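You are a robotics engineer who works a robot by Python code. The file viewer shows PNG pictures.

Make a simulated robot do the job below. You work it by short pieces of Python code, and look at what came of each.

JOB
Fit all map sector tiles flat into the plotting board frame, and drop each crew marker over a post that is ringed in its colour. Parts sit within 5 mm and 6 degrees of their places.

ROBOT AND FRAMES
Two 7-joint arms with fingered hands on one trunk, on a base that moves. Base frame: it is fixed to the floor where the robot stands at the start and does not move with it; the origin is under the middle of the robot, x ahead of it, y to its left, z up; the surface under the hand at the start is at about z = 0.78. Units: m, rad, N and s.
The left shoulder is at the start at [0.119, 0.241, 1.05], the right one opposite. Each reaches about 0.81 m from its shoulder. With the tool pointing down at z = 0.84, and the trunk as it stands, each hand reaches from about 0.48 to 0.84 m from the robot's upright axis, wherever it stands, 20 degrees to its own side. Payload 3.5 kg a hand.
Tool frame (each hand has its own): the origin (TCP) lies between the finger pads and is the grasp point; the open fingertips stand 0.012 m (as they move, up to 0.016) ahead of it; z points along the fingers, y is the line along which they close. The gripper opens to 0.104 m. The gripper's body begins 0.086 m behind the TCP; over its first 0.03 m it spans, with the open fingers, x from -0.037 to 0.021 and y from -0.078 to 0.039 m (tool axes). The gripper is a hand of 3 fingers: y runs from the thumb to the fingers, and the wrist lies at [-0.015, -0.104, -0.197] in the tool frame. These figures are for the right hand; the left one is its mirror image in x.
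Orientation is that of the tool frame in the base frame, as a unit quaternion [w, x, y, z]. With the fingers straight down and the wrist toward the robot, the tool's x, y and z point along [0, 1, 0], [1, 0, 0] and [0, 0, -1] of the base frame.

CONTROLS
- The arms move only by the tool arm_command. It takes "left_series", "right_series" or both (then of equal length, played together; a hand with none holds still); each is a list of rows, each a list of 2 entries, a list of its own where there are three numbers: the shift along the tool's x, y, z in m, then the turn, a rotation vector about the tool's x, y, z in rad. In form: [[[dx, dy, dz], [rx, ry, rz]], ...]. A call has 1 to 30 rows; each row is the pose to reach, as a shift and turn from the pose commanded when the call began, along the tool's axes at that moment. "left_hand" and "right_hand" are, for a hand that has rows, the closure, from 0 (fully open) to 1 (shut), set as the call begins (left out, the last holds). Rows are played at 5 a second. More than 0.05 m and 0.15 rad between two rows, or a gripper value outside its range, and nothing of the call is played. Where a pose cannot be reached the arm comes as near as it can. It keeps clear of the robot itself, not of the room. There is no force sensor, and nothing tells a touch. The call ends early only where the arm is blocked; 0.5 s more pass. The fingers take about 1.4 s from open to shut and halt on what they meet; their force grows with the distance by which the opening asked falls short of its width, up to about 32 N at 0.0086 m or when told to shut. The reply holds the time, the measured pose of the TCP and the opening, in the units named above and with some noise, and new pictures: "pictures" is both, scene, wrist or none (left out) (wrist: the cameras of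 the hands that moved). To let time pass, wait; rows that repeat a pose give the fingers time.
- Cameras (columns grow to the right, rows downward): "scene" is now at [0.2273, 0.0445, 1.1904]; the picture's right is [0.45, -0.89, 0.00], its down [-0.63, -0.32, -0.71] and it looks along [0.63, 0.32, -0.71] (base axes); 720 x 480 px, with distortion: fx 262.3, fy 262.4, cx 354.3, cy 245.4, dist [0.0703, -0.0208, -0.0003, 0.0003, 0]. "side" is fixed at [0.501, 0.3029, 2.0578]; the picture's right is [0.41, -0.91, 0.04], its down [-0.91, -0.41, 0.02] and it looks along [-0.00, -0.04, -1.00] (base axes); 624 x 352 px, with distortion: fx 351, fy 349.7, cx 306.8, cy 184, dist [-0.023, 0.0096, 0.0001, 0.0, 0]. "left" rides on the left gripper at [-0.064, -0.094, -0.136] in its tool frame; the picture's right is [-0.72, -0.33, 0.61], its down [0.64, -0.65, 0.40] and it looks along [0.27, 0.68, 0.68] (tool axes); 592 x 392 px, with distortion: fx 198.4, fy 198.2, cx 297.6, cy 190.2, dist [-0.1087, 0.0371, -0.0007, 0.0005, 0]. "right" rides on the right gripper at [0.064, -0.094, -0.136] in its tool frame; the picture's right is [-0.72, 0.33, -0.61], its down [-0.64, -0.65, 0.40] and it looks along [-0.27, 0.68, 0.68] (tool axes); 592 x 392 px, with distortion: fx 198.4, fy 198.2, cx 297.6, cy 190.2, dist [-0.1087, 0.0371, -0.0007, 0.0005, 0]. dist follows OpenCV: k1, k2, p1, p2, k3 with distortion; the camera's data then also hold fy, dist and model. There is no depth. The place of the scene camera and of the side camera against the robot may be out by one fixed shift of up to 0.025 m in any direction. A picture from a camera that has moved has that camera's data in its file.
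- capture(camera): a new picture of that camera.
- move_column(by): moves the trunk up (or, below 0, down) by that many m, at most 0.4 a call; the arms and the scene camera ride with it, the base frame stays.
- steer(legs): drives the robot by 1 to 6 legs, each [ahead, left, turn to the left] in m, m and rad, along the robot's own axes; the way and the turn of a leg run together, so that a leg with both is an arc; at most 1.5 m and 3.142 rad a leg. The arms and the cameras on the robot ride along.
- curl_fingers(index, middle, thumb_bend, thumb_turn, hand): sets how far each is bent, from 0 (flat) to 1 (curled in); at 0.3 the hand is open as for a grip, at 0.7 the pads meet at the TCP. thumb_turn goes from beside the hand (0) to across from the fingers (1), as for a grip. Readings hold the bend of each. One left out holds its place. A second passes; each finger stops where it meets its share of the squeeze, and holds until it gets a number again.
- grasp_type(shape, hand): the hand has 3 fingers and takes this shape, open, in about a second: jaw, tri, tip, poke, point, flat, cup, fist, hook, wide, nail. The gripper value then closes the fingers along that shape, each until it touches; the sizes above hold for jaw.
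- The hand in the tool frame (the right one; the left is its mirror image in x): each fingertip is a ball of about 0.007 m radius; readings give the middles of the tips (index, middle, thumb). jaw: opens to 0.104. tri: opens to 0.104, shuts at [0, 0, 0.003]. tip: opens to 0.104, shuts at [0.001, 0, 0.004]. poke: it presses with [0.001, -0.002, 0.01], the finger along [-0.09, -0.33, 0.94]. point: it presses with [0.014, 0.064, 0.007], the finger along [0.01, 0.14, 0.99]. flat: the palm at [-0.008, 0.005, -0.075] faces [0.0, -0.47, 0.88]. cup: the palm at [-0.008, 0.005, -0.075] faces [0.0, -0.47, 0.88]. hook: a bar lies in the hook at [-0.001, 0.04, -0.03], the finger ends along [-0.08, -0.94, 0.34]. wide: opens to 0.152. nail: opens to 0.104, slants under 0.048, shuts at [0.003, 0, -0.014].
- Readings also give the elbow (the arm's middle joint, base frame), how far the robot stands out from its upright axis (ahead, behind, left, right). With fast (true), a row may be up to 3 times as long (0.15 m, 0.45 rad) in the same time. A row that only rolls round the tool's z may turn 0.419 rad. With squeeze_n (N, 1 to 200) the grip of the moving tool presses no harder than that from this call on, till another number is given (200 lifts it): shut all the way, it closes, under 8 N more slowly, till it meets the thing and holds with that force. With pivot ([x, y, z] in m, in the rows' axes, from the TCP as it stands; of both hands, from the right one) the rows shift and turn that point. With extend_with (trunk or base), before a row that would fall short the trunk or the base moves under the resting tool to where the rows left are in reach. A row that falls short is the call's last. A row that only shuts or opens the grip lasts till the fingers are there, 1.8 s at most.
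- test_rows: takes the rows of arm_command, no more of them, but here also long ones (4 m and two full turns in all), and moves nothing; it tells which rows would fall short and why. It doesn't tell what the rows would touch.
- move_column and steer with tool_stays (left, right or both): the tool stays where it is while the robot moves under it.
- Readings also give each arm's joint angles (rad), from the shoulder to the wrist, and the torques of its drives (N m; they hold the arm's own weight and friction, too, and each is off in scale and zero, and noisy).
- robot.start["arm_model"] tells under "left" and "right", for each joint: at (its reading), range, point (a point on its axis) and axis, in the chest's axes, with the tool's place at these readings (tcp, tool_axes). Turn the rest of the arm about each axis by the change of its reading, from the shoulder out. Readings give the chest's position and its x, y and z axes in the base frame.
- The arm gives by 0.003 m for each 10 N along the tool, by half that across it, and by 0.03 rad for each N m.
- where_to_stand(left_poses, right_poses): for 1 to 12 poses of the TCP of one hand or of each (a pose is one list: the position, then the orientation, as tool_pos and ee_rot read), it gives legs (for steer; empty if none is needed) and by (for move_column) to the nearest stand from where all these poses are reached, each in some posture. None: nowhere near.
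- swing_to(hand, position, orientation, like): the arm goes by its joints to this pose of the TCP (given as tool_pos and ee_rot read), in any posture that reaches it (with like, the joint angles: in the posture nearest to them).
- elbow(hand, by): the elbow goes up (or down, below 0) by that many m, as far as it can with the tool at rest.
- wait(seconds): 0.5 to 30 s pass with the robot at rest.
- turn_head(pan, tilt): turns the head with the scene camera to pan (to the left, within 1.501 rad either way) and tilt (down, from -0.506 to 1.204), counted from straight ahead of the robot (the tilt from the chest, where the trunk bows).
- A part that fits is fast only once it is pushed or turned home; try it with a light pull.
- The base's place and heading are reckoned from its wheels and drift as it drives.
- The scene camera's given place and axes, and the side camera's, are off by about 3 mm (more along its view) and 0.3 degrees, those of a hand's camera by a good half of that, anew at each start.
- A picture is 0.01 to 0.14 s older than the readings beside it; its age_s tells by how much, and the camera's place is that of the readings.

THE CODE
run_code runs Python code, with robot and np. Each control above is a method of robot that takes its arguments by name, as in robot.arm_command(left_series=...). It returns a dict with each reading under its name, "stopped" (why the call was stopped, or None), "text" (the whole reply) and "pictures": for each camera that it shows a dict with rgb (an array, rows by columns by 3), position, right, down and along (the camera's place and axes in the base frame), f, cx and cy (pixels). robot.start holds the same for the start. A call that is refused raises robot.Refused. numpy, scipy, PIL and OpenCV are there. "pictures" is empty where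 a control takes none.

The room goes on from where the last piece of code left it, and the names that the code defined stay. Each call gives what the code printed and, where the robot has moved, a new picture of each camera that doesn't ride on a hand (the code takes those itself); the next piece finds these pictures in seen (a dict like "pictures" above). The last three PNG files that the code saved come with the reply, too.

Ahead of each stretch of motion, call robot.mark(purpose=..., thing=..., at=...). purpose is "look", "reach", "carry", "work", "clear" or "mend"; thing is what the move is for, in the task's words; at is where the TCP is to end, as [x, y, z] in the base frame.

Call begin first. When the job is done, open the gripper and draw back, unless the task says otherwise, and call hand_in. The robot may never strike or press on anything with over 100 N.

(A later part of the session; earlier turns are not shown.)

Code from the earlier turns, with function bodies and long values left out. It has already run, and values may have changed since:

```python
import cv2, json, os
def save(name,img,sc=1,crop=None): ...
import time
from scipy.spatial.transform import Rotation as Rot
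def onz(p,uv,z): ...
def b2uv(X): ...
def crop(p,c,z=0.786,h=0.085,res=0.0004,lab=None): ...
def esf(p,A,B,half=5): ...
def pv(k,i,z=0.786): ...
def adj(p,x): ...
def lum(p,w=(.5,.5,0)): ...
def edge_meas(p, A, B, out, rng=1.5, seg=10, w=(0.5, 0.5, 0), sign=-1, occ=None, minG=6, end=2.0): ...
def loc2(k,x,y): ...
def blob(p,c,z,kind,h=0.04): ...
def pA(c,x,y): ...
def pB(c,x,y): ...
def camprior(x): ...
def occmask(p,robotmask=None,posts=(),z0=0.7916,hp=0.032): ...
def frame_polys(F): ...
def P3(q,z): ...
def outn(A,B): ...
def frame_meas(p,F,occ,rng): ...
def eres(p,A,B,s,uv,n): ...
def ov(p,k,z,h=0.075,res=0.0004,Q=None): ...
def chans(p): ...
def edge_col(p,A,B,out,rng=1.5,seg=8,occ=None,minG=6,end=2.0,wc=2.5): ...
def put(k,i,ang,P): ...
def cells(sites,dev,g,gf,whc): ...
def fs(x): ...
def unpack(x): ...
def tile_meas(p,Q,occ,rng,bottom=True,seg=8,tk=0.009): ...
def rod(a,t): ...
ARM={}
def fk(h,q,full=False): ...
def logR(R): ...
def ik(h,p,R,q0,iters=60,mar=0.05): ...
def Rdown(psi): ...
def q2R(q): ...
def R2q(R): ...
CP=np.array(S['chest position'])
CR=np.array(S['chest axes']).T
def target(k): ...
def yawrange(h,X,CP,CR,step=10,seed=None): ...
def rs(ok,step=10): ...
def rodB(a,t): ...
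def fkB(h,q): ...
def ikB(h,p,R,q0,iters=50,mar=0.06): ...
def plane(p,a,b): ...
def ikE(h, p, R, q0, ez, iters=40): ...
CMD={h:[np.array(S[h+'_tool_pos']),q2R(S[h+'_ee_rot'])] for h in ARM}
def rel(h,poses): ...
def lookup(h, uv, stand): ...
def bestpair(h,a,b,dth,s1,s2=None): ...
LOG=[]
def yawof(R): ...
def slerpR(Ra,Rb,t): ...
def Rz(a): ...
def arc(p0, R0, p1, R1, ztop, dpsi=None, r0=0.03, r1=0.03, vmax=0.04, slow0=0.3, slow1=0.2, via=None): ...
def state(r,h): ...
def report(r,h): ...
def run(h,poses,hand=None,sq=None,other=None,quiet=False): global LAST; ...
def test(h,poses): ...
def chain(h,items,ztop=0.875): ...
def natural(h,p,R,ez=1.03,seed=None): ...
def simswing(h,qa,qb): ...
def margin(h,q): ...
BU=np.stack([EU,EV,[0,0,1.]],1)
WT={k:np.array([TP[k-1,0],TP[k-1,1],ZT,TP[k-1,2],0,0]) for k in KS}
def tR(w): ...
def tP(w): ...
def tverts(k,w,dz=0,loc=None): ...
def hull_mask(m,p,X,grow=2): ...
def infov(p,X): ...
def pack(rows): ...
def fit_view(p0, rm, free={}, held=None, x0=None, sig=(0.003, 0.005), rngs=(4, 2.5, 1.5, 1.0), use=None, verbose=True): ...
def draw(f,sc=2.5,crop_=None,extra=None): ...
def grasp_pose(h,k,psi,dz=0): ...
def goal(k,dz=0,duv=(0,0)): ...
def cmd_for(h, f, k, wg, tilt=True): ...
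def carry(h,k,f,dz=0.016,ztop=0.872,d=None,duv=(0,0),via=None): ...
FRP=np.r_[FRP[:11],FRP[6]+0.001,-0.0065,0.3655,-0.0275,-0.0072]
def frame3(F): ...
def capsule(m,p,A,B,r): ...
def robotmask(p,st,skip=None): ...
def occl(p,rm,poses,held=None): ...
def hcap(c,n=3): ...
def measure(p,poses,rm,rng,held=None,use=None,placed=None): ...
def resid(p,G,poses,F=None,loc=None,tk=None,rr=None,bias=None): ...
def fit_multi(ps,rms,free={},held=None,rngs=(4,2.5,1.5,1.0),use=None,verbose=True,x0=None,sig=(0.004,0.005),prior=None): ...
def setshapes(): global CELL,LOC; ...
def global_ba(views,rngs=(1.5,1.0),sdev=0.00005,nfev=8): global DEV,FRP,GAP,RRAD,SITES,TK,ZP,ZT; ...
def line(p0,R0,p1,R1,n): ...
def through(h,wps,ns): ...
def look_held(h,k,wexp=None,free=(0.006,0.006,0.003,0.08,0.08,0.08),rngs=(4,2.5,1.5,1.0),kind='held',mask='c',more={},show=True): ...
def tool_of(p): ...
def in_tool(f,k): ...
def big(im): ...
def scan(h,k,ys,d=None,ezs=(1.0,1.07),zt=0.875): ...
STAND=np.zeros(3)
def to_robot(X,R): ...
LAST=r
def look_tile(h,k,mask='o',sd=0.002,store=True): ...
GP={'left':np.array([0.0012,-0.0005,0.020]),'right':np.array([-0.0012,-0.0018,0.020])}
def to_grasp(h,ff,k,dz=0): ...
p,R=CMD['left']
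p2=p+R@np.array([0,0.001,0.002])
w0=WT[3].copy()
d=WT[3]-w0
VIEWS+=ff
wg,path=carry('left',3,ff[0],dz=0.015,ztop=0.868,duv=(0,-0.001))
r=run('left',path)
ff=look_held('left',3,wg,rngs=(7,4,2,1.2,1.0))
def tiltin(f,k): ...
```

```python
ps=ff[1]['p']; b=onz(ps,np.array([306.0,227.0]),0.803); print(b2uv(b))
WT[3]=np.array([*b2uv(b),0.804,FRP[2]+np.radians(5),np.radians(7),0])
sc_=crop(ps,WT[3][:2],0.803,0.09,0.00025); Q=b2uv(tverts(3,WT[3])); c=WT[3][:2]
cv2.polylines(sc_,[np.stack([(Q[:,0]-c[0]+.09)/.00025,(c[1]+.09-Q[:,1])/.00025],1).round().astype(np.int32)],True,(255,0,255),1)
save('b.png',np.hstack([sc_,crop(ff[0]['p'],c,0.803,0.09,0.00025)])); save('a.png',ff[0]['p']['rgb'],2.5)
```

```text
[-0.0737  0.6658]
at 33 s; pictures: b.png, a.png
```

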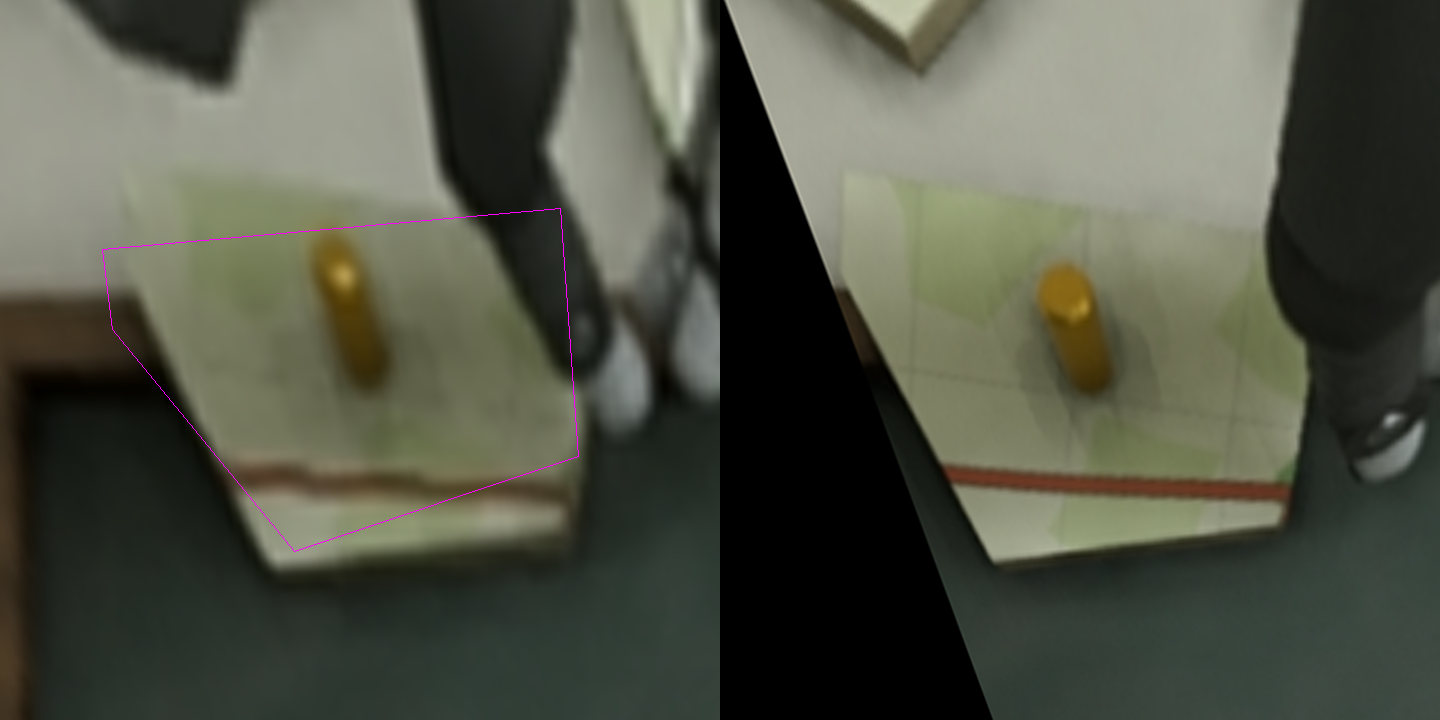

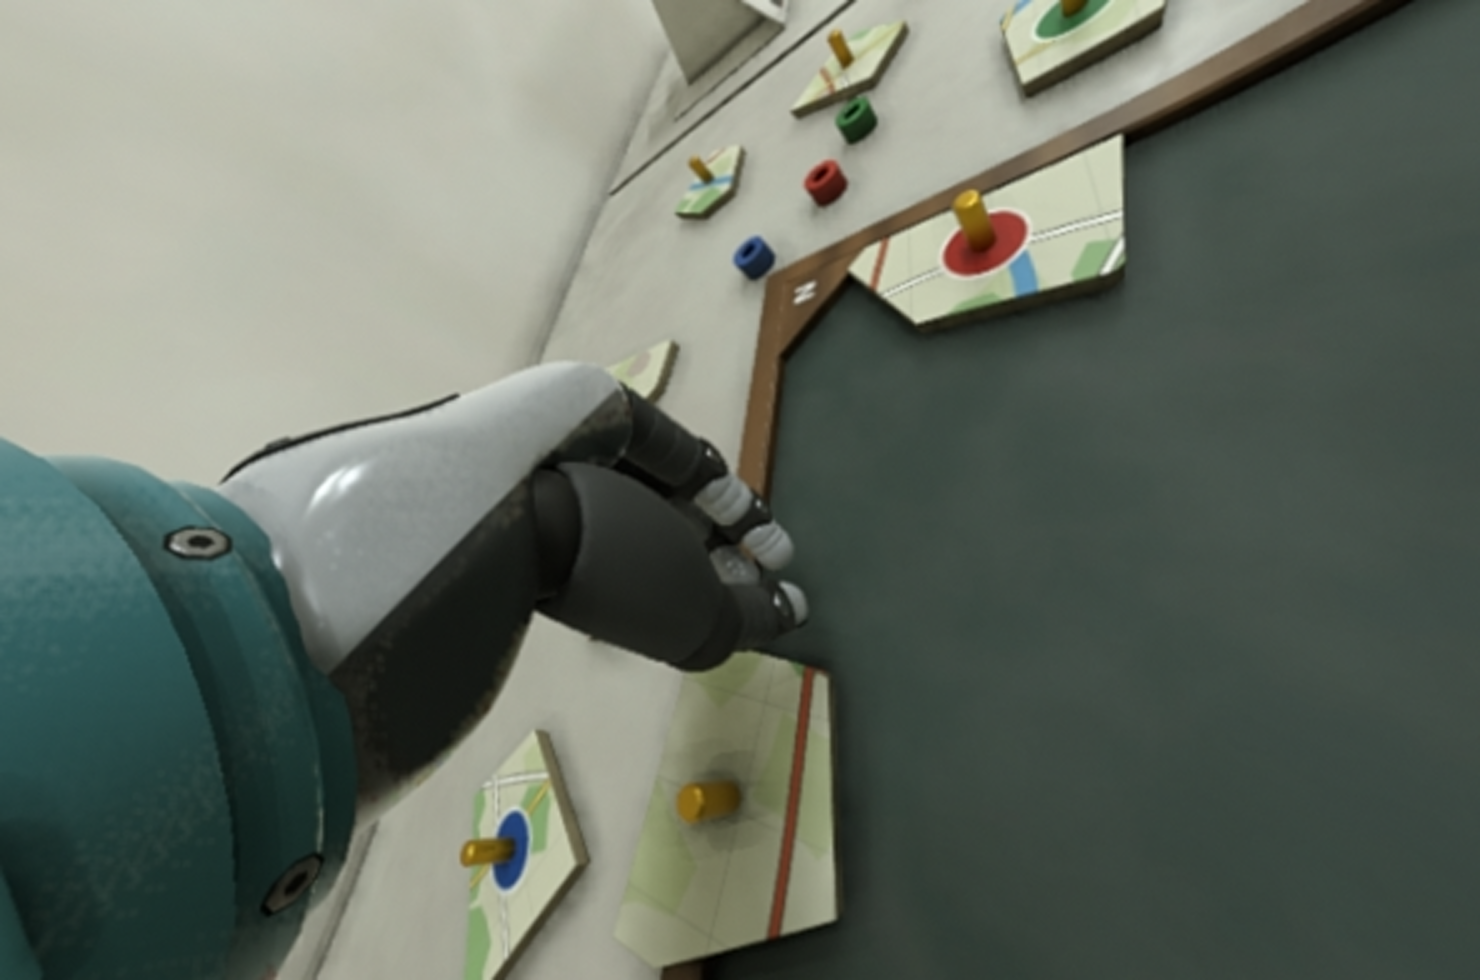

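```python
WT[3]=np.array([-0.0725,0.6615,0.807,FRP[2]+np.radians(-8),np.radians(10),0])
ff=look_held('left',3,free=(0.006,0.006,0.005,0.1,0.1,0.1),rngs=(7,5,3,2,1.2,1.0)); print(WT[3])
save('b.png',draw(ff[0],5,(200,230,380,392)))
print(LAST['left_joint angles'])
```

```text
left n 192 held 25 med 0.71 cam mm [-1.8  0.9  0.8] deg [ 0.02 -0.01 -0.  ]
scene n 250 held 8 med 0.54 cam mm [-5.9 -5.2  1.7] deg [ 0.33 -0.2  -0.01]
tile 3 from place mm [-71.98  22.62   7.4 ] deg [-6.91  7.53 -0.27] sd [0.11 0.17 0.38 0.13 0.51 0.37] in tool [ 63.  -49.6  27.3]
[-0.0702  0.6599  0.8069 -0.1187  0.1314 -0.0047]
[1.025, 0.808, -0.475, 1.873, 1.066, -1.442, 0.072]
at 33 s; pictures: a.png, b.png
```

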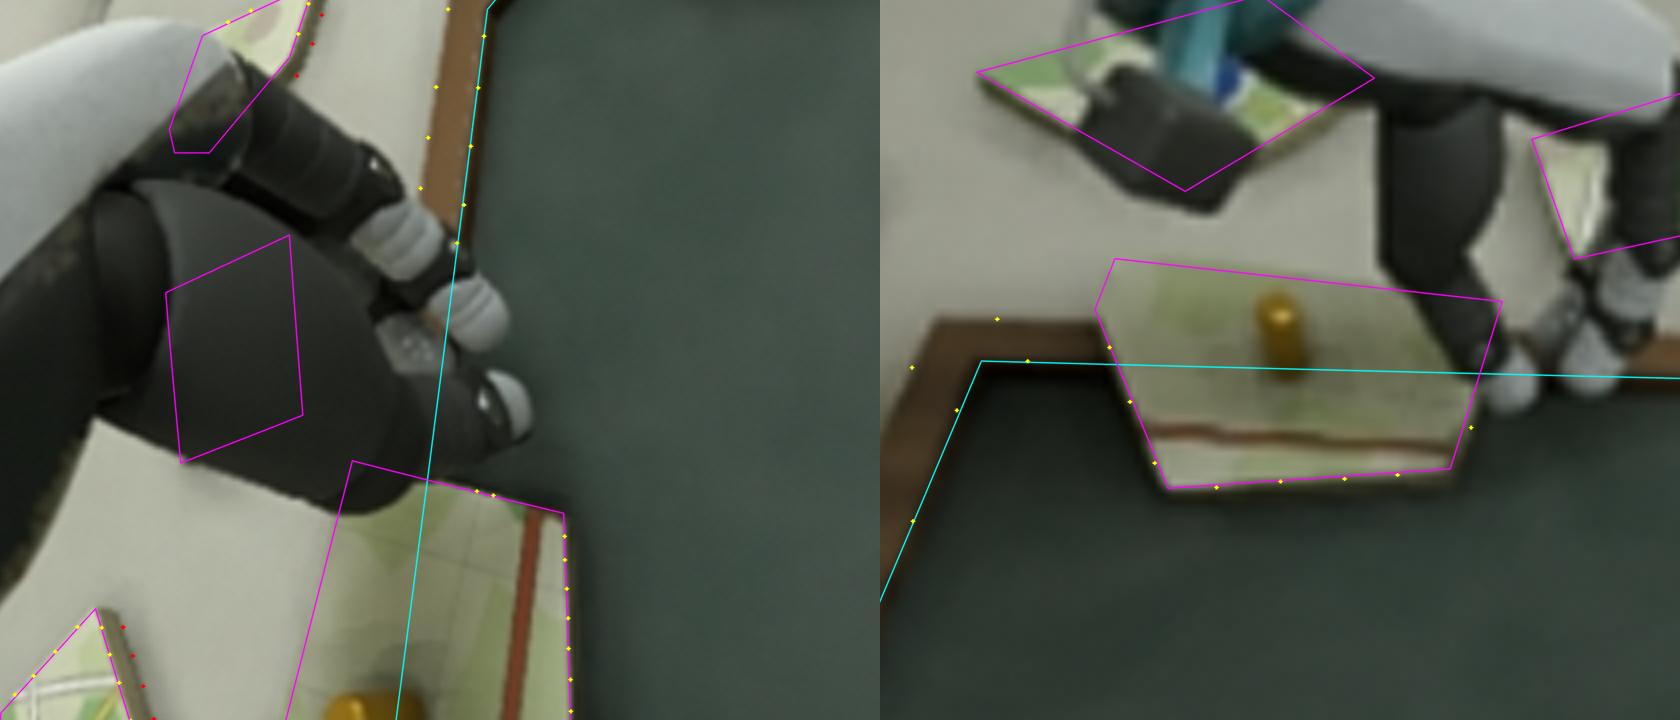

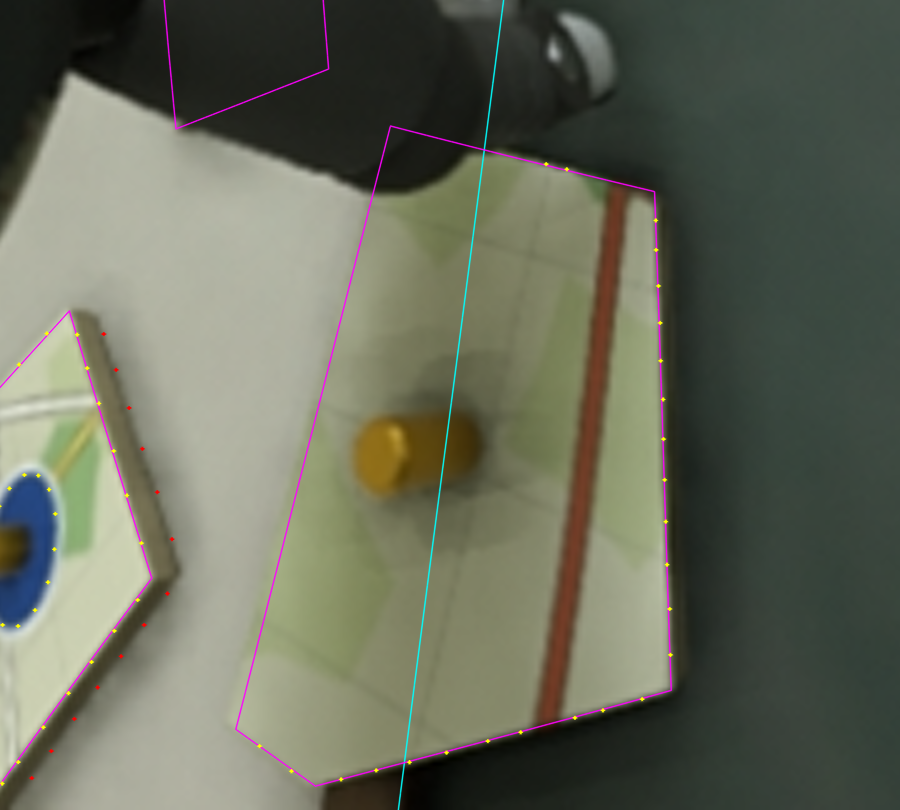

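```python
VIEWS+=ff
def predict(h,poses,q0=None,start=None,W=np.ones(7),show=False):
    q=np.array(LAST[h+'_joint angles'] if q0 is None else q0,float); out=[]; prev=start or CMD[h]
    for p,R in poses:
        for s in (1/3,2/3,1):
            X,Rr=to_robot(prev[0]+(p-prev[0])*s,slerpR(prev[1],R,s)); pt=CR.T@(X-CP); Rt=CR.T@Rr
            for it in range(3):
                pp,RR,ps,ax=fk(h,q,True); e=np.r_[pt-pp,0.25*logR(Rt@RR.T)]; J=np.vstack([np.cross(ax,pp-ps).T,0.25*ax.T])*W
                q=q+W*(J.T@np.linalg.solve(J@J.T+1e-6*np.eye(6),e))
        prev=(p,R); ps=fk(h,q,True)[2]; Wd=lambda x:Rz(STAND[2])@(CP+CR@x)+np.r_[STAND[:2],0]; out.append((q.copy(),Wd(ps[3]),Wd(ps[5])))
    return out
for i in (3,len(LOG)-1,len(LOG)-3,8):
    h,c,r=LOG[i]; hp,cp_,rp=LOG[i-1]
    if hp!=h: print('skip',i); continue
    d=(yawof(c[1])-yawof(cp_[1])+np.pi)%(2*np.pi)-np.pi
    o=predict(h,arc(*cp_,*c,0.87,dpsi=d),rp[h+'_joint angles'],cp_); print(i,h,'pred',o[-1][0].round(2),o[-1][1].round(3),'\n   true',r[h+'_joint angles'],r[h+'_elbow'])
```

```text
3 right pred [ 1.7   0.13 -1.39  1.21  1.67 -1.08 -0.5 ] [ 0.419 -0.251  1.01 ] 
   true [1.698, 0.133, -1.403, 1.222, 1.674, -1.073, -0.499] [0.4188, -0.2524, 1.0112]
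12 left pred [ 1.03  0.81 -0.49  1.86  1.07 -1.43  0.07] [0.286 0.449 0.908] 
   true [1.025, 0.808, -0.475, 1.873, 1.066, -1.442, 0.072] [0.2855, 0.4489, 0.9069]
skip 10
code20:17: RuntimeWarning: invalid value encountered in divide
  A_=K[i]+u/lu*ru; B_=K[i]+v/lv*rv
Traceback (most recent call last):
  File "code46", line 17, in <module>
    o=predict(h,arc(*cp_,*c,0.87,dpsi=d),rp[h+'_joint angles'],cp_); print(i,h,'pred',o[-1][0].round(2),o[-1][1].round(3),'\n   true',r[h+'_joint angles'],r[h+'_elbow'])
                ~~~^^^^^^^^^^^^^^^^^^^^^
  File "code20", line 26, in arc
    n=max(1,int(np.ceil(T[-1]))); out=[]
            ~~~^^^^^^^^^^^^^^^^
ValueError: cannot convert float NaN to integer
at 33 s; pictures: none, as the robot has not moved
```

```python
def summary(h,o):
    Q=np.array([x[0] for x in o]); A=ARM[h]; m=np.minimum(Q-A['lo'],A['hi']-Q); i,j=np.unravel_index(m.argmin(),m.shape); E=np.array([x[1] for x in o]); Wr=np.array([x[2] for x in o])
    return f'margin {m.min():.2f} (j{j+1} row {i}/{len(o)}) q4min {Q[:,3].min():.2f} |q6|min {np.abs(Q[:,5]).min():.2f} q2max {Q[:,1].max():.2f} elbow z {E[:,2].min():.3f}..{E[-1,2]:.3f} u {b2uv(E)[:,0].min():.2f}..{b2uv(E)[:,0].max():.2f} wrist u {b2uv(Wr)[:,0].min():.2f} qend {Q[-1].round(2)}'
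GP['left']=np.array([0.002,-0.001,0.018]); GP['right']=np.array([-0.002,-0.002,0.018])
pw,Rw=tool_of(ff[0]['p']); pc,Rc=CMD['left']; w=WT[3]
Rt_=BU@Rot.from_rotvec([w[4],w[5],0]).as_matrix()@BU.T; Rn=Rt_@Rdown(np.radians(-36))
pg=pc+(tP(w)-Rn@Rc.T@Rw@GP['left']-pw)
robot.mark(purpose='mend',thing='map sector tile 3, slipped onto the north rail',at=[float(x) for x in pg])
r=robot.elbow(hand='left',by=0.11); LAST=r; report(r,'left')
pa=pg-Rn[:,2]*0.04; path=arc(pc,Rc,pa,Rn,pa[2]+0.002,r0=0.02,slow1=0.5)+line(pa,Rn,pg,Rn,4); print(summary('left',predict('left',path)))
r=run('left',path,hand=0.72)
ff=look_held('left',3,free=(0.002,0.002,0.002,0.03,0.03,0.03),mask='o',rngs=(5,3,1.5,1.0))
```

```text
left t 34.2 stop None err mm [-1.7  1.   1.9] deg [ 0.16 -0.04  0.06] gap 0.0065 elbow [0.2799, 0.4934, 1.0148] q [1.578, 1.084, -1.279, 1.873, 1.311, -1.023, 0.25] chest [0.101, -0.0008, 1.0555]
margin 0.60 (j4 row 3/8) q4min 1.86 |q6|min 0.84 q2max 1.31 elbow z 1.018..1.021 u -0.39..-0.33 wrist u -0.17 qend [ 1.5   1.29 -1.28  1.88  1.4  -0.84 -0.06]
left t 36.3 stop None err mm [-0.3  0.6 -1.3] deg [-0.29  0.17  0.09] gap 0.0294 elbow [0.2237, 0.5234, 1.0209] q [1.487, 1.292, -1.269, 1.874, 1.401, -0.833, -0.07] chest [0.0998, -0.0013, 1.0571]
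left n 134 held 17 med 0.78 cam mm [-1.8 -2.7  0.8] deg [0.1  0.06 0.06]
scene n 318 held 7 med 0.6 cam mm [-5.9 -5.   1.7] deg [ 0.31 -0.21 -0.02]
tile 3 from place mm [-71.94  23.48   6.56] deg [-7.48  8.58 -1.61] sd [0.25 0.37 0.94 0.26 1.07 0.61] in tool [ 2.2 -2.9 17.1]
at 36 s; pictures: scene, side, a.png
```

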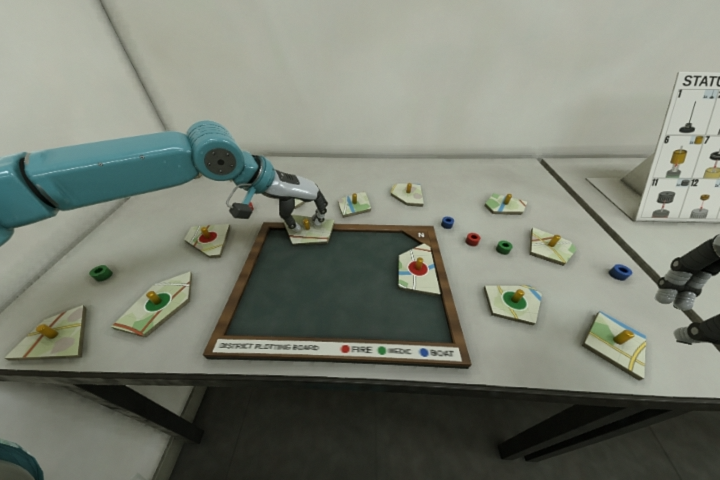

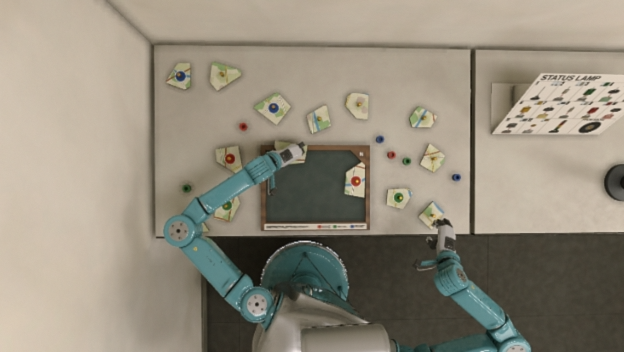

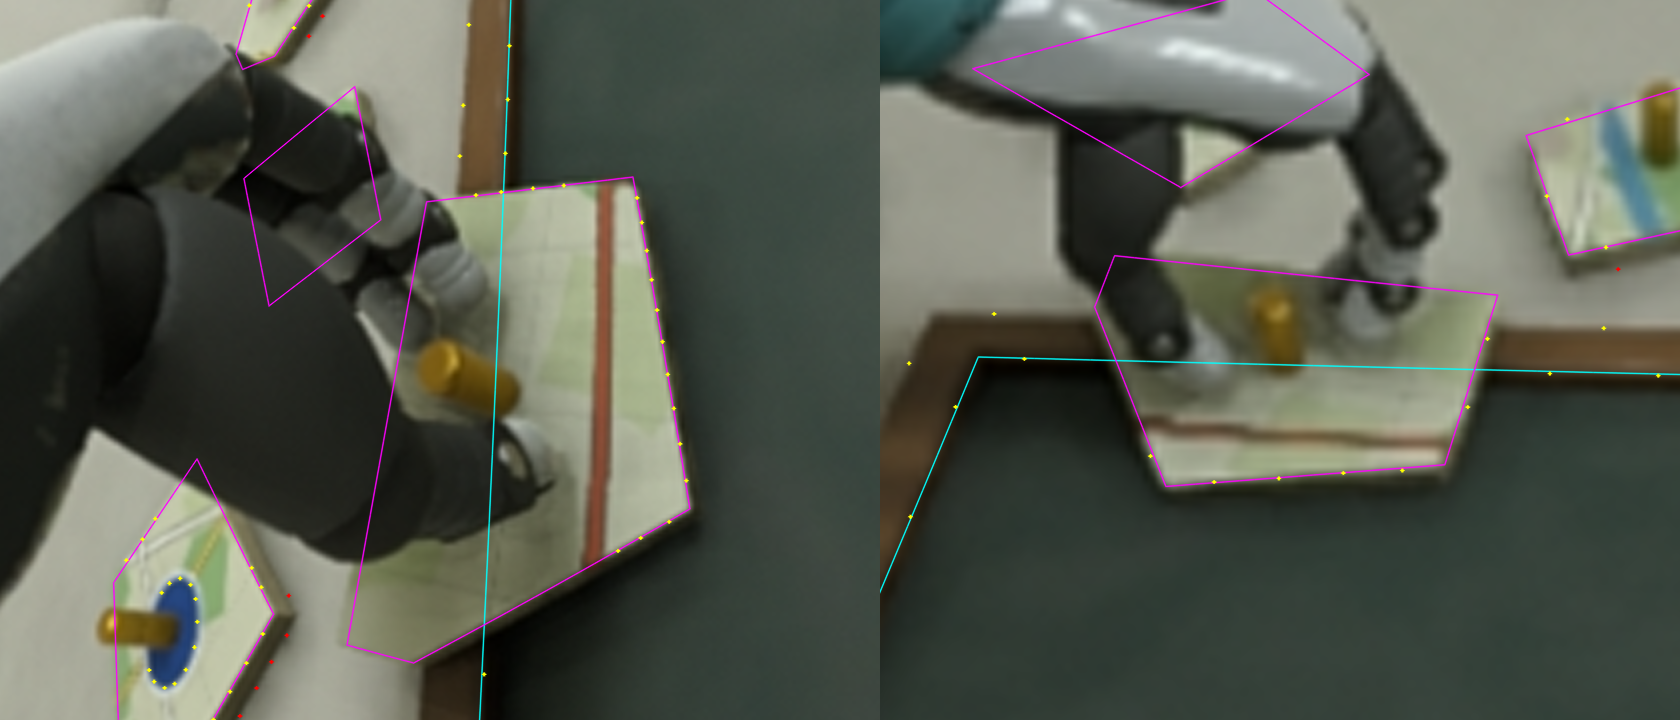

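```python
p,R=CMD['left']; p2=p+R@np.array([0,-0.002,0.0])
r=run('left',[(p2,R)]*3,hand=0.98,sq=16); print(r['left_fingertips'],r['left_bend'])
ff=look_held('left',3,free=(0.003,0.003,0.002,0.05,0.03,0.03)); print(tiltin(ff[0],3))
save('b.png',ff[0]['p']['rgb'],8,(250,180,370,290))
```

```text
left t 37.4 stop None err mm [ 1.6  0.7 -0.5] deg [-0.34  0.02  0.09] gap 0.006 elbow [0.2236, 0.524, 1.0221] q [1.485, 1.299, -1.269, 1.881, 1.403, -0.831, -0.072] chest [0.0998, -0.0013, 1.0571]
[[-0.0052, 0.0093, 0.0044], [0.0108, 0.0086, 0.0041], [-0.0005, -0.0125, 0.0028]] [0.67, 0.68, 0.67, 1.0]
left n 144 held 19 med 0.96 cam mm [-1.9 -1.   0.7] deg [0.04 0.1  0.16]
scene n 319 held 7 med 0.57 cam mm [-5.9 -5.   1.7] deg [ 0.31 -0.21 -0.02]
tile 3 from place mm [-72.35  22.58   5.84] deg [-7.77  7.93 -2.09] sd [0.16 0.32 0.52 0.17 0.44 0.38] in tool [ 1.8 -1.8 18.5]
[ 0.37 -1.85]
at 37 s; pictures: scene, side, a.png, b.png
```

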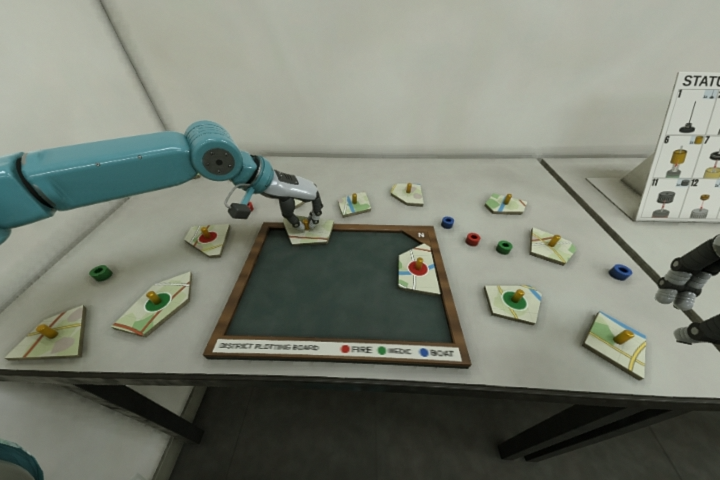

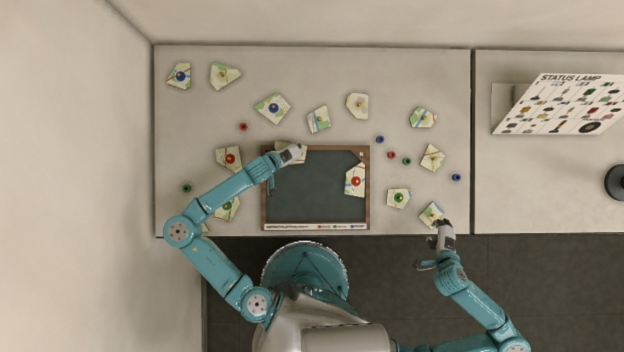

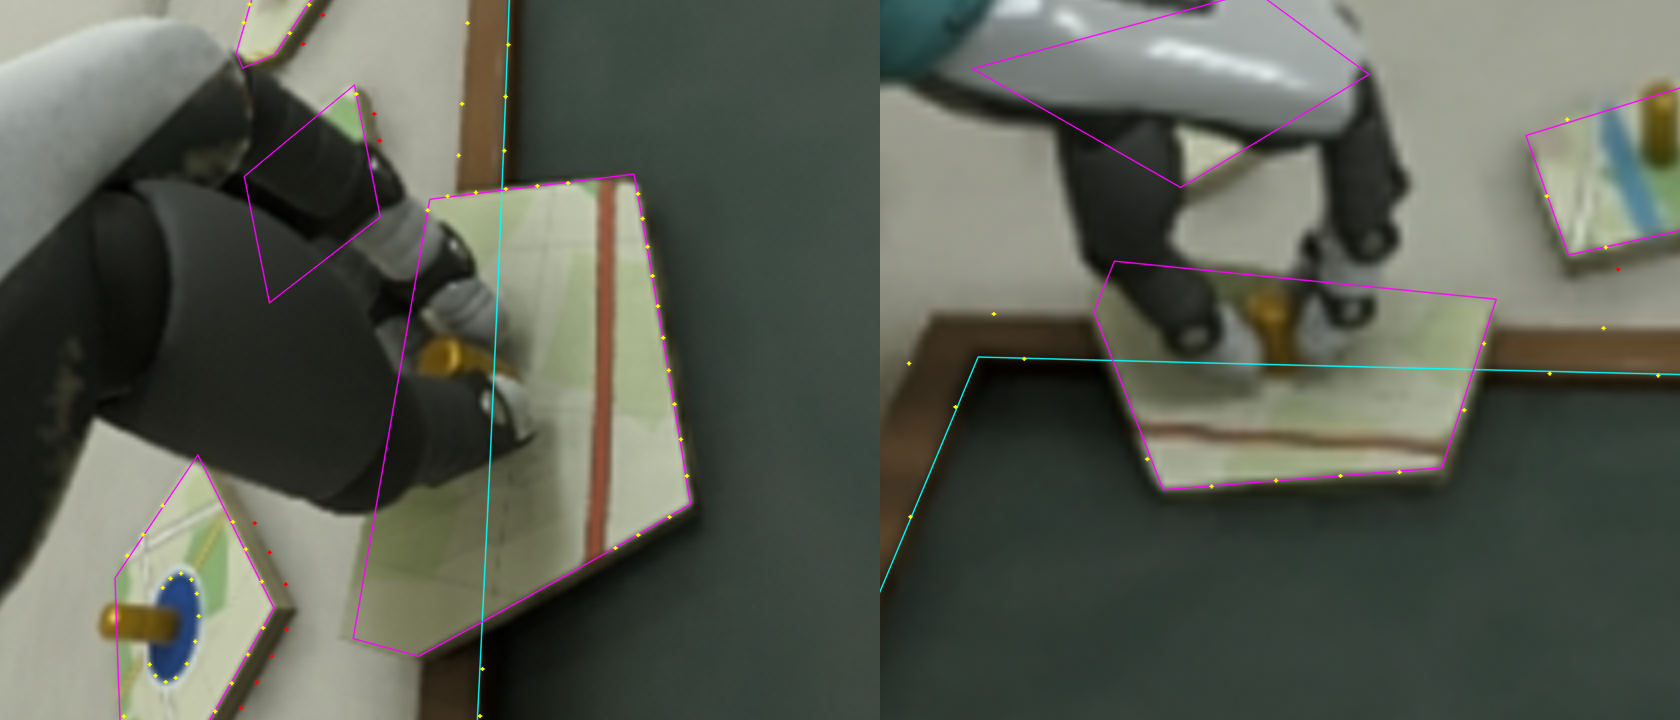

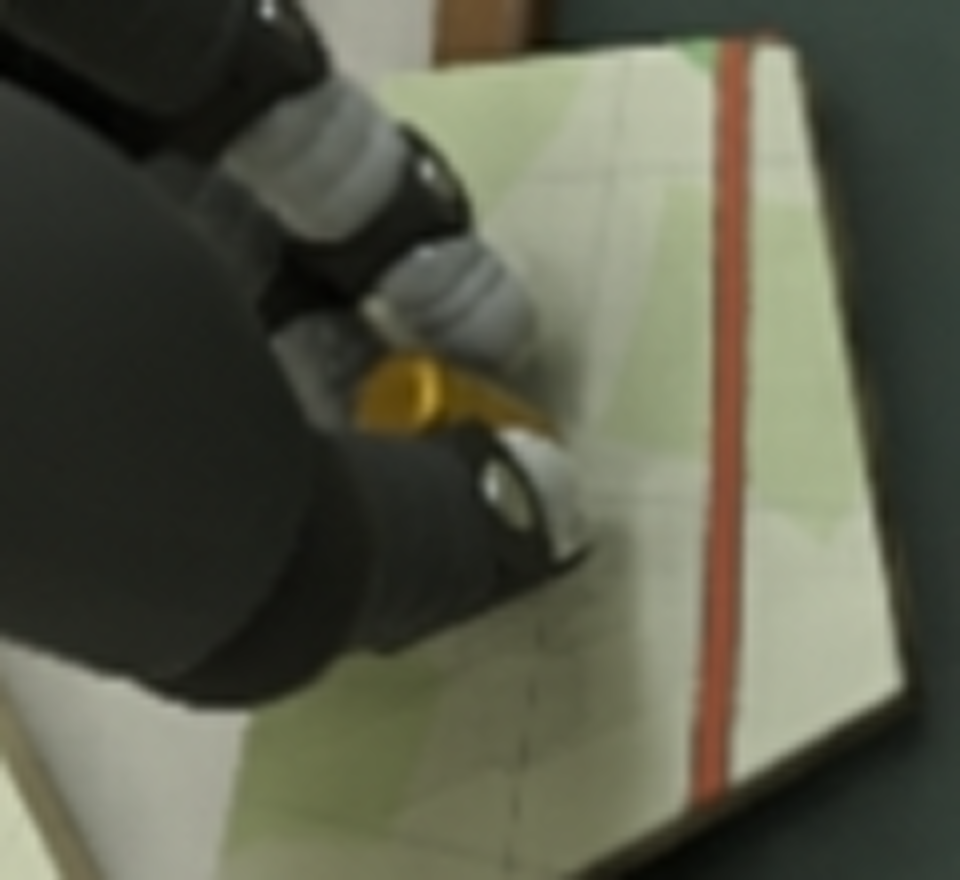

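```python
VIEWS+=ff; f=ff[0]; wg=goal(3,0.013,(0,-0.0015)); p,R=cmd_for('left',f,3,wg)
path=arc(*CMD['left'],p,R,p[2]+0.008,r0=0.008,r1=0.006,vmax=0.02); print(len(path),summary('left',predict('left',path)))
robot.mark(purpose='carry',thing='map sector tile 3',at=[float(x) for x in p-[0,0,0.013]])
r=run('left',path); print(r['left_fingertips']); ff=look_held('left',3,wg,rngs=(6,4,2,1.2,1.0)); print(tiltin(ff[0],3))
```

```text
8 margin 0.61 (j4 row 2/8) q4min 1.87 |q6|min 0.86 q2max 1.30 elbow z 1.012..1.012 u -0.39..-0.33 wrist u -0.17 qend [ 1.57  1.07 -1.28  1.87  1.26 -1.07  0.33]
left t 39.6 stop None err mm [-1.3  0.2 -0.3] deg [-0.03 -0.12 -0.06] gap 0.0036 elbow [0.2868, 0.4898, 1.0153] q [1.59, 1.073, -1.3, 1.878, 1.264, -1.058, 0.332] chest [0.1007, 0.0001, 1.0558]
[[-0.0065, 0.0068, 0.0033], [0.0121, 0.0092, 0.0035], [-0.0011, -0.0089, 0.0024]]
left n 187 held 27 med 0.77 cam mm [-0.6  0.6  1.2] deg [0.1  0.08 0.01]
scene n 317 held 8 med 0.55 cam mm [-5.9 -5.   1.7] deg [ 0.31 -0.19 -0.02]
tile 3 from place mm [-1.37 -1.45 14.7 ] deg [ 7.32 -3.09  2.14] sd [0.08 0.14 0.18 0.09 0.19 0.1 ] in tool [ 1.9 -1.9 16.8]
[1.68 1.87]
at 40 s; pictures: scene, side, a.png
```

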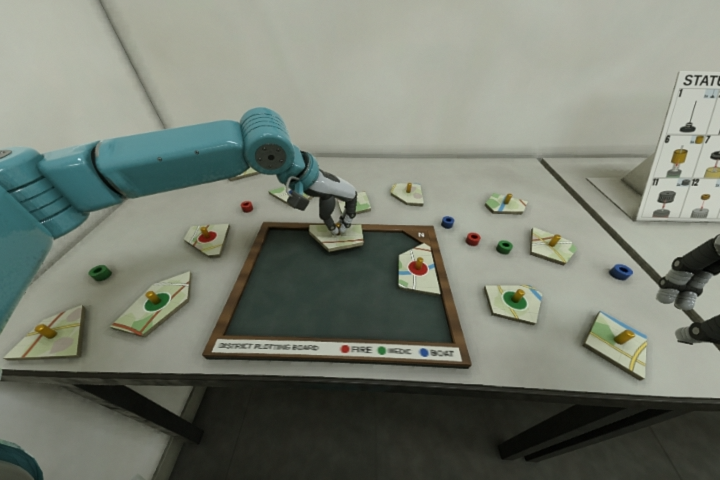

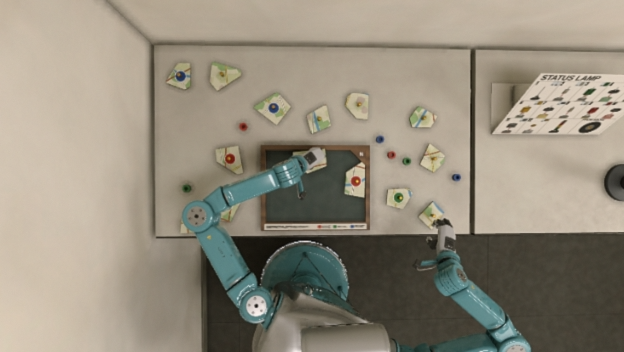

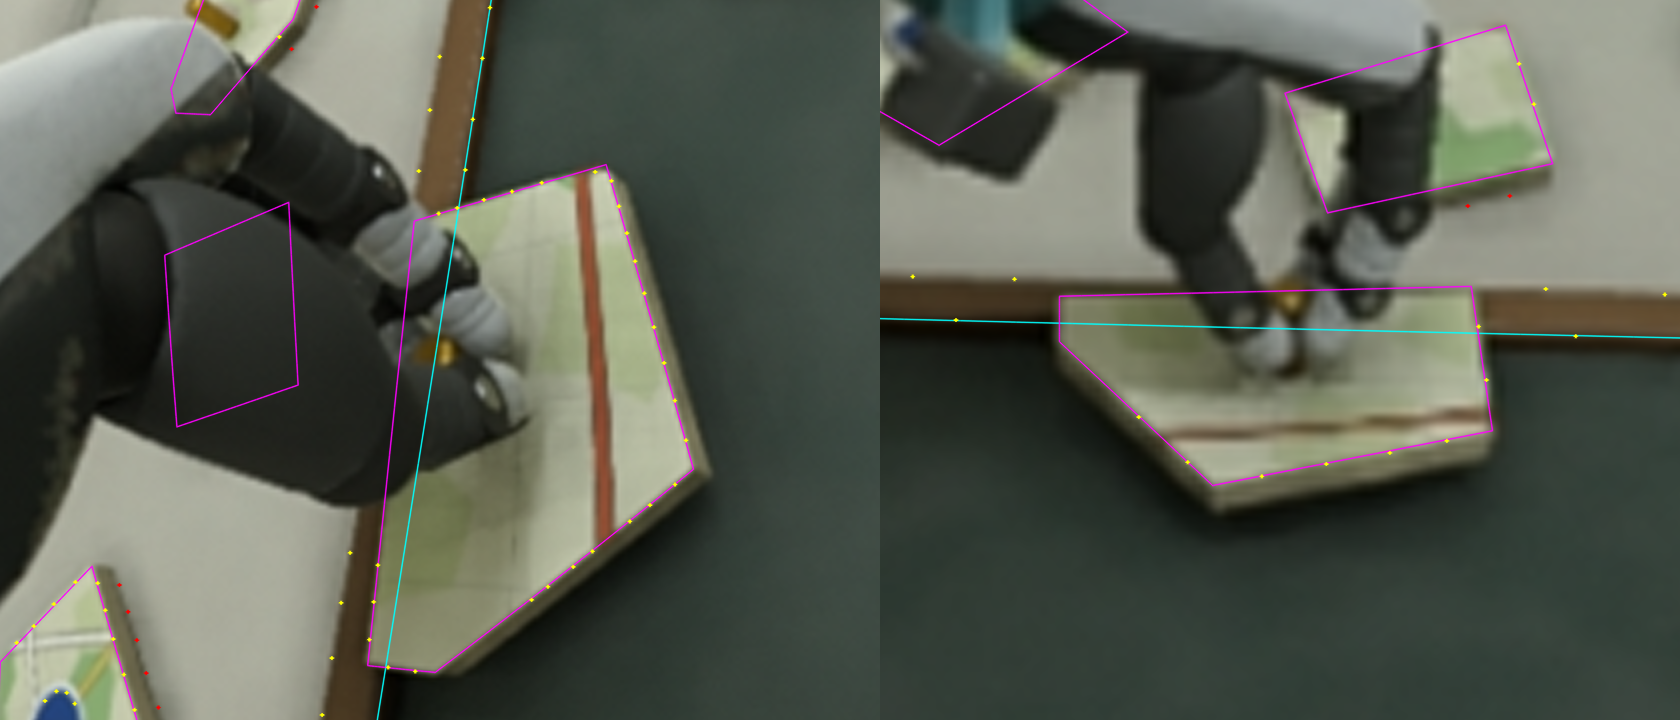

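```python
VIEWS+=ff; f=ff[0]
def inhand(f,k):
    t,R,_,_=in_tool(f,k); print('   in hand mm',(t*1000).round(2),'yaw',round(np.degrees(np.arctan2(R[1,0],R[0,0])),2),'tilt',tiltin(f,k),'gap',LAST[f['p']['cam']+'_finger_gap'])
inhand(f,3)
w1=goal(3,0.011,(0,-0.002)); w2=goal(3,0.003,(0,-0.002))
r=run('left',through('left',[cmd_for('left',f,3,w1),cmd_for('left',f,3,w2)],[3,2])); ff=look_held('left',3,w2); inhand(ff[0],3); print(r['left_fingertips'])
```

```text
in hand mm [ 1.94 -1.87 16.77] yaw 119.92 tilt [1.68 1.87] gap 0.0036
left t 41.1 stop None err mm [-0.9 -0.5 -0.3] deg [ 0.2  -0.09  0.06] gap 0.0041 elbow [0.2717, 0.4986, 1.007] q [1.536, 1.108, -1.295, 1.892, 1.293, -0.941, 0.175] chest [0.1008, 0.0001, 1.0558]
left n 168 held 24 med 0.8 cam mm [-1.1 -0.7  0.7] deg [ 0.07  0.03 -0.17]
scene n 312 held 9 med 0.55 cam mm [-5.8 -5.   1.7] deg [ 0.31 -0.19 -0.02]
tile 3 from place mm [ 0.61 -2.87  3.55] deg [-0.42  0.15  1.22] sd [0.09 0.14 0.18 0.1  0.2  0.1 ] in tool [ 2.2 -2.1 16.6]
   in hand mm [ 2.21 -2.13 16.64] yaw 120.58 tilt [1.21 2.62] gap 0.0041
[[-0.0065, 0.0068, 0.0033], [0.0121, 0.0092, 0.0035], [0.0002, -0.0078, 0.002]]
at 41 s; pictures: scene, side, a.png
```

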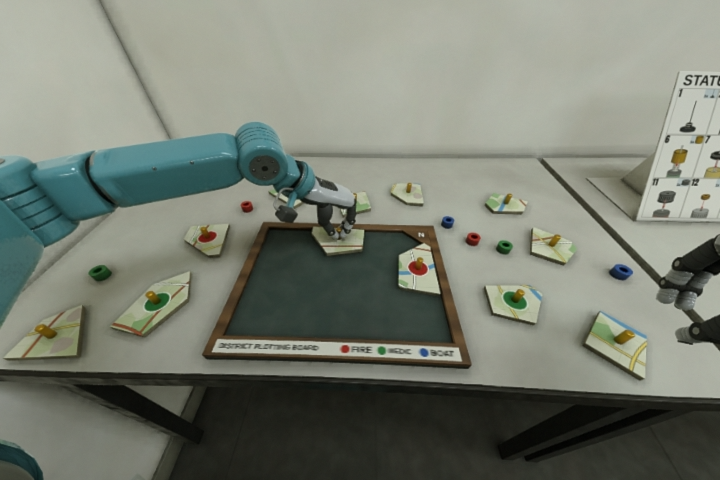

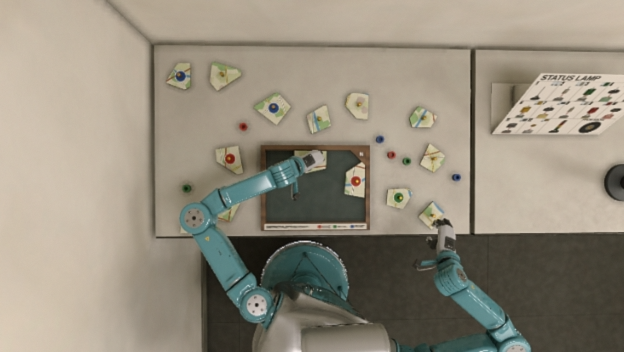

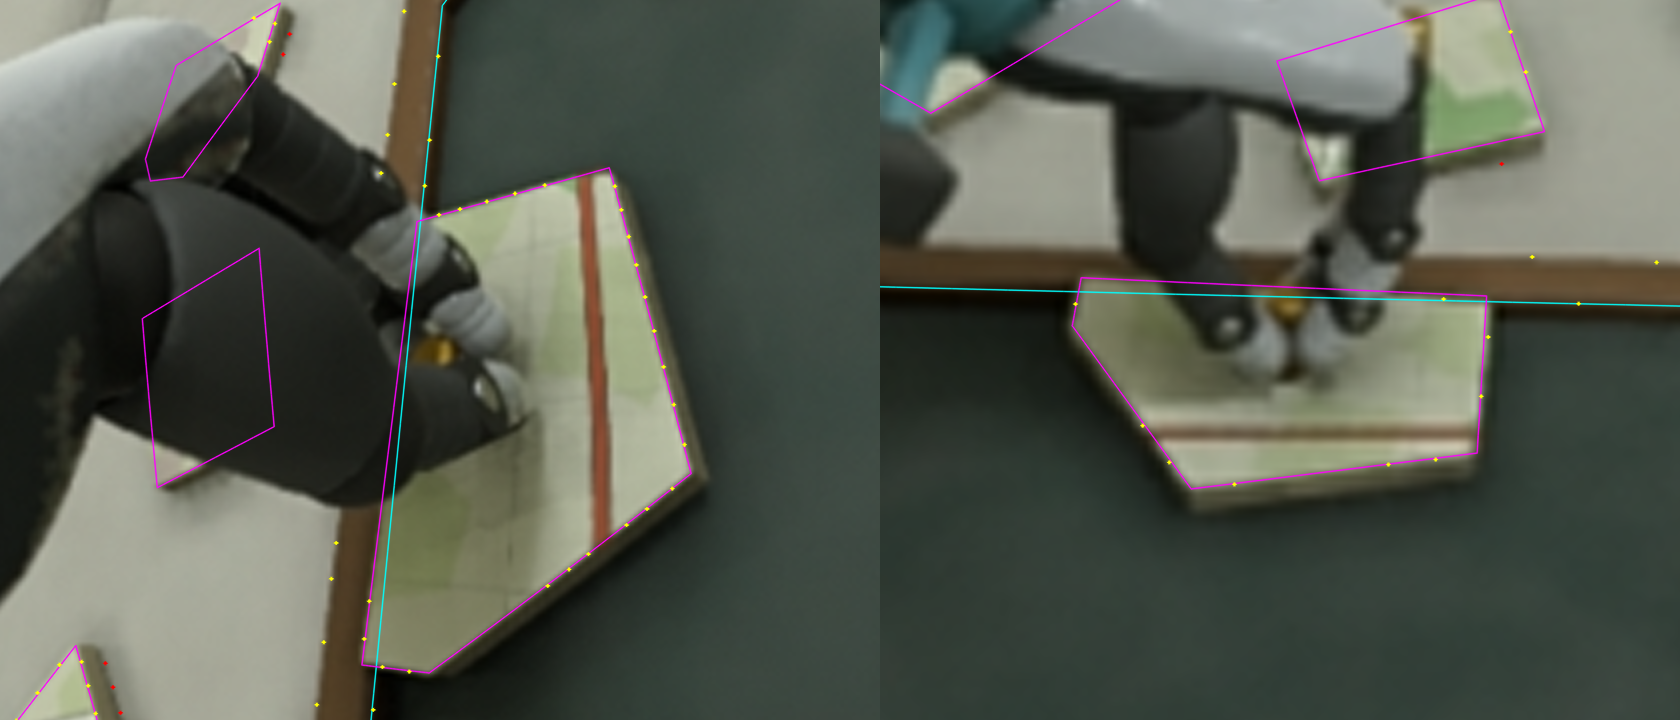

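```python
VIEWS+=ff; print(len(VIEWS)); t=time.time(); global_ba(VIEWS,(1.2,),nfev=4); print(time.time()-t)
f=VIEWS[-2]; d=WT[3]-goal(3); print(d[:3]*1000,np.degrees(d[3:])); d=WT[13]-goal(13); print(d[:3]*1000,np.degrees(d[3:]))
w2=goal(3,-0.0005); r=run('left',through('left',[cmd_for('left',f,3,w2)],[2])); ff=look_held('left',3,goal(3)); inhand(ff[0],3)
```

```text
35
med [0.56, 0.68, 0.46, 0.75, 0.54, 0.46, 0.72, 0.64, 0.35, 0.55, 0.44, 0.5, 0.28, 0.58, 0.27, 0.52, 0.29, 0.52, 0.3, 0.58, 0.51, 0.52, 0.51, 0.62, 0.54, 0.49, 0.5, 0.51, 0.43, 0.46, 0.47, 0.48, 0.47, 0.47, 0.47] 
F [-0.1609  0.4105  0.002   0.36    0.2603  0.0546  0.7966  0.0175  0.0175  0.0315  0.0175  0.7985 -0.0047  0.3646 -0.0277 -0.0076] gap [1.7684 0.649 ] [0.0927 0.124 ] z [0.7913 0.0095 0.7996 0.0186] bias [ 0.1091 -0.095   0.1432  0.1394]
inset mm 0.8285823125693285
17.424673080444336
[ 0.8879 -2.8813  3.373 ] [-0.9663 -0.7291  1.6229]
[-1.9836  1.8543  0.    ] [-0.5901  0.      0.    ]
left t 41.9 stop None err mm [-1.   0.7  1.9] deg [-0.02 -0.1  -0.02] gap 0.0049 elbow [0.2679, 0.502, 1.0051] q [1.511, 1.131, -1.292, 1.899, 1.281, -0.888, 0.183] chest [0.1007, 0.0002, 1.0558]
left n 164 held 25 med 0.42 cam mm [-0.5 -2.5  0.3] deg [ 0.11  0.09 -0.03]
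scene n 310 held 10 med 0.46 cam mm [-5.2 -5.7  1.9] deg [ 0.3  -0.17 -0.03]
tile 3 from place mm [ 0.04 -0.78  1.01] deg [-0.93 -0.33 -0.6 ] sd [0.08 0.13 0.15 0.08 0.18 0.09] in tool [ 1.6 -2.3 16.2]
   in hand mm [ 1.57 -2.34 16.2 ] yaw 121.84 tilt [2.04 3.31] gap 0.0049
at 42 s; pictures: scene, side, a.png
```

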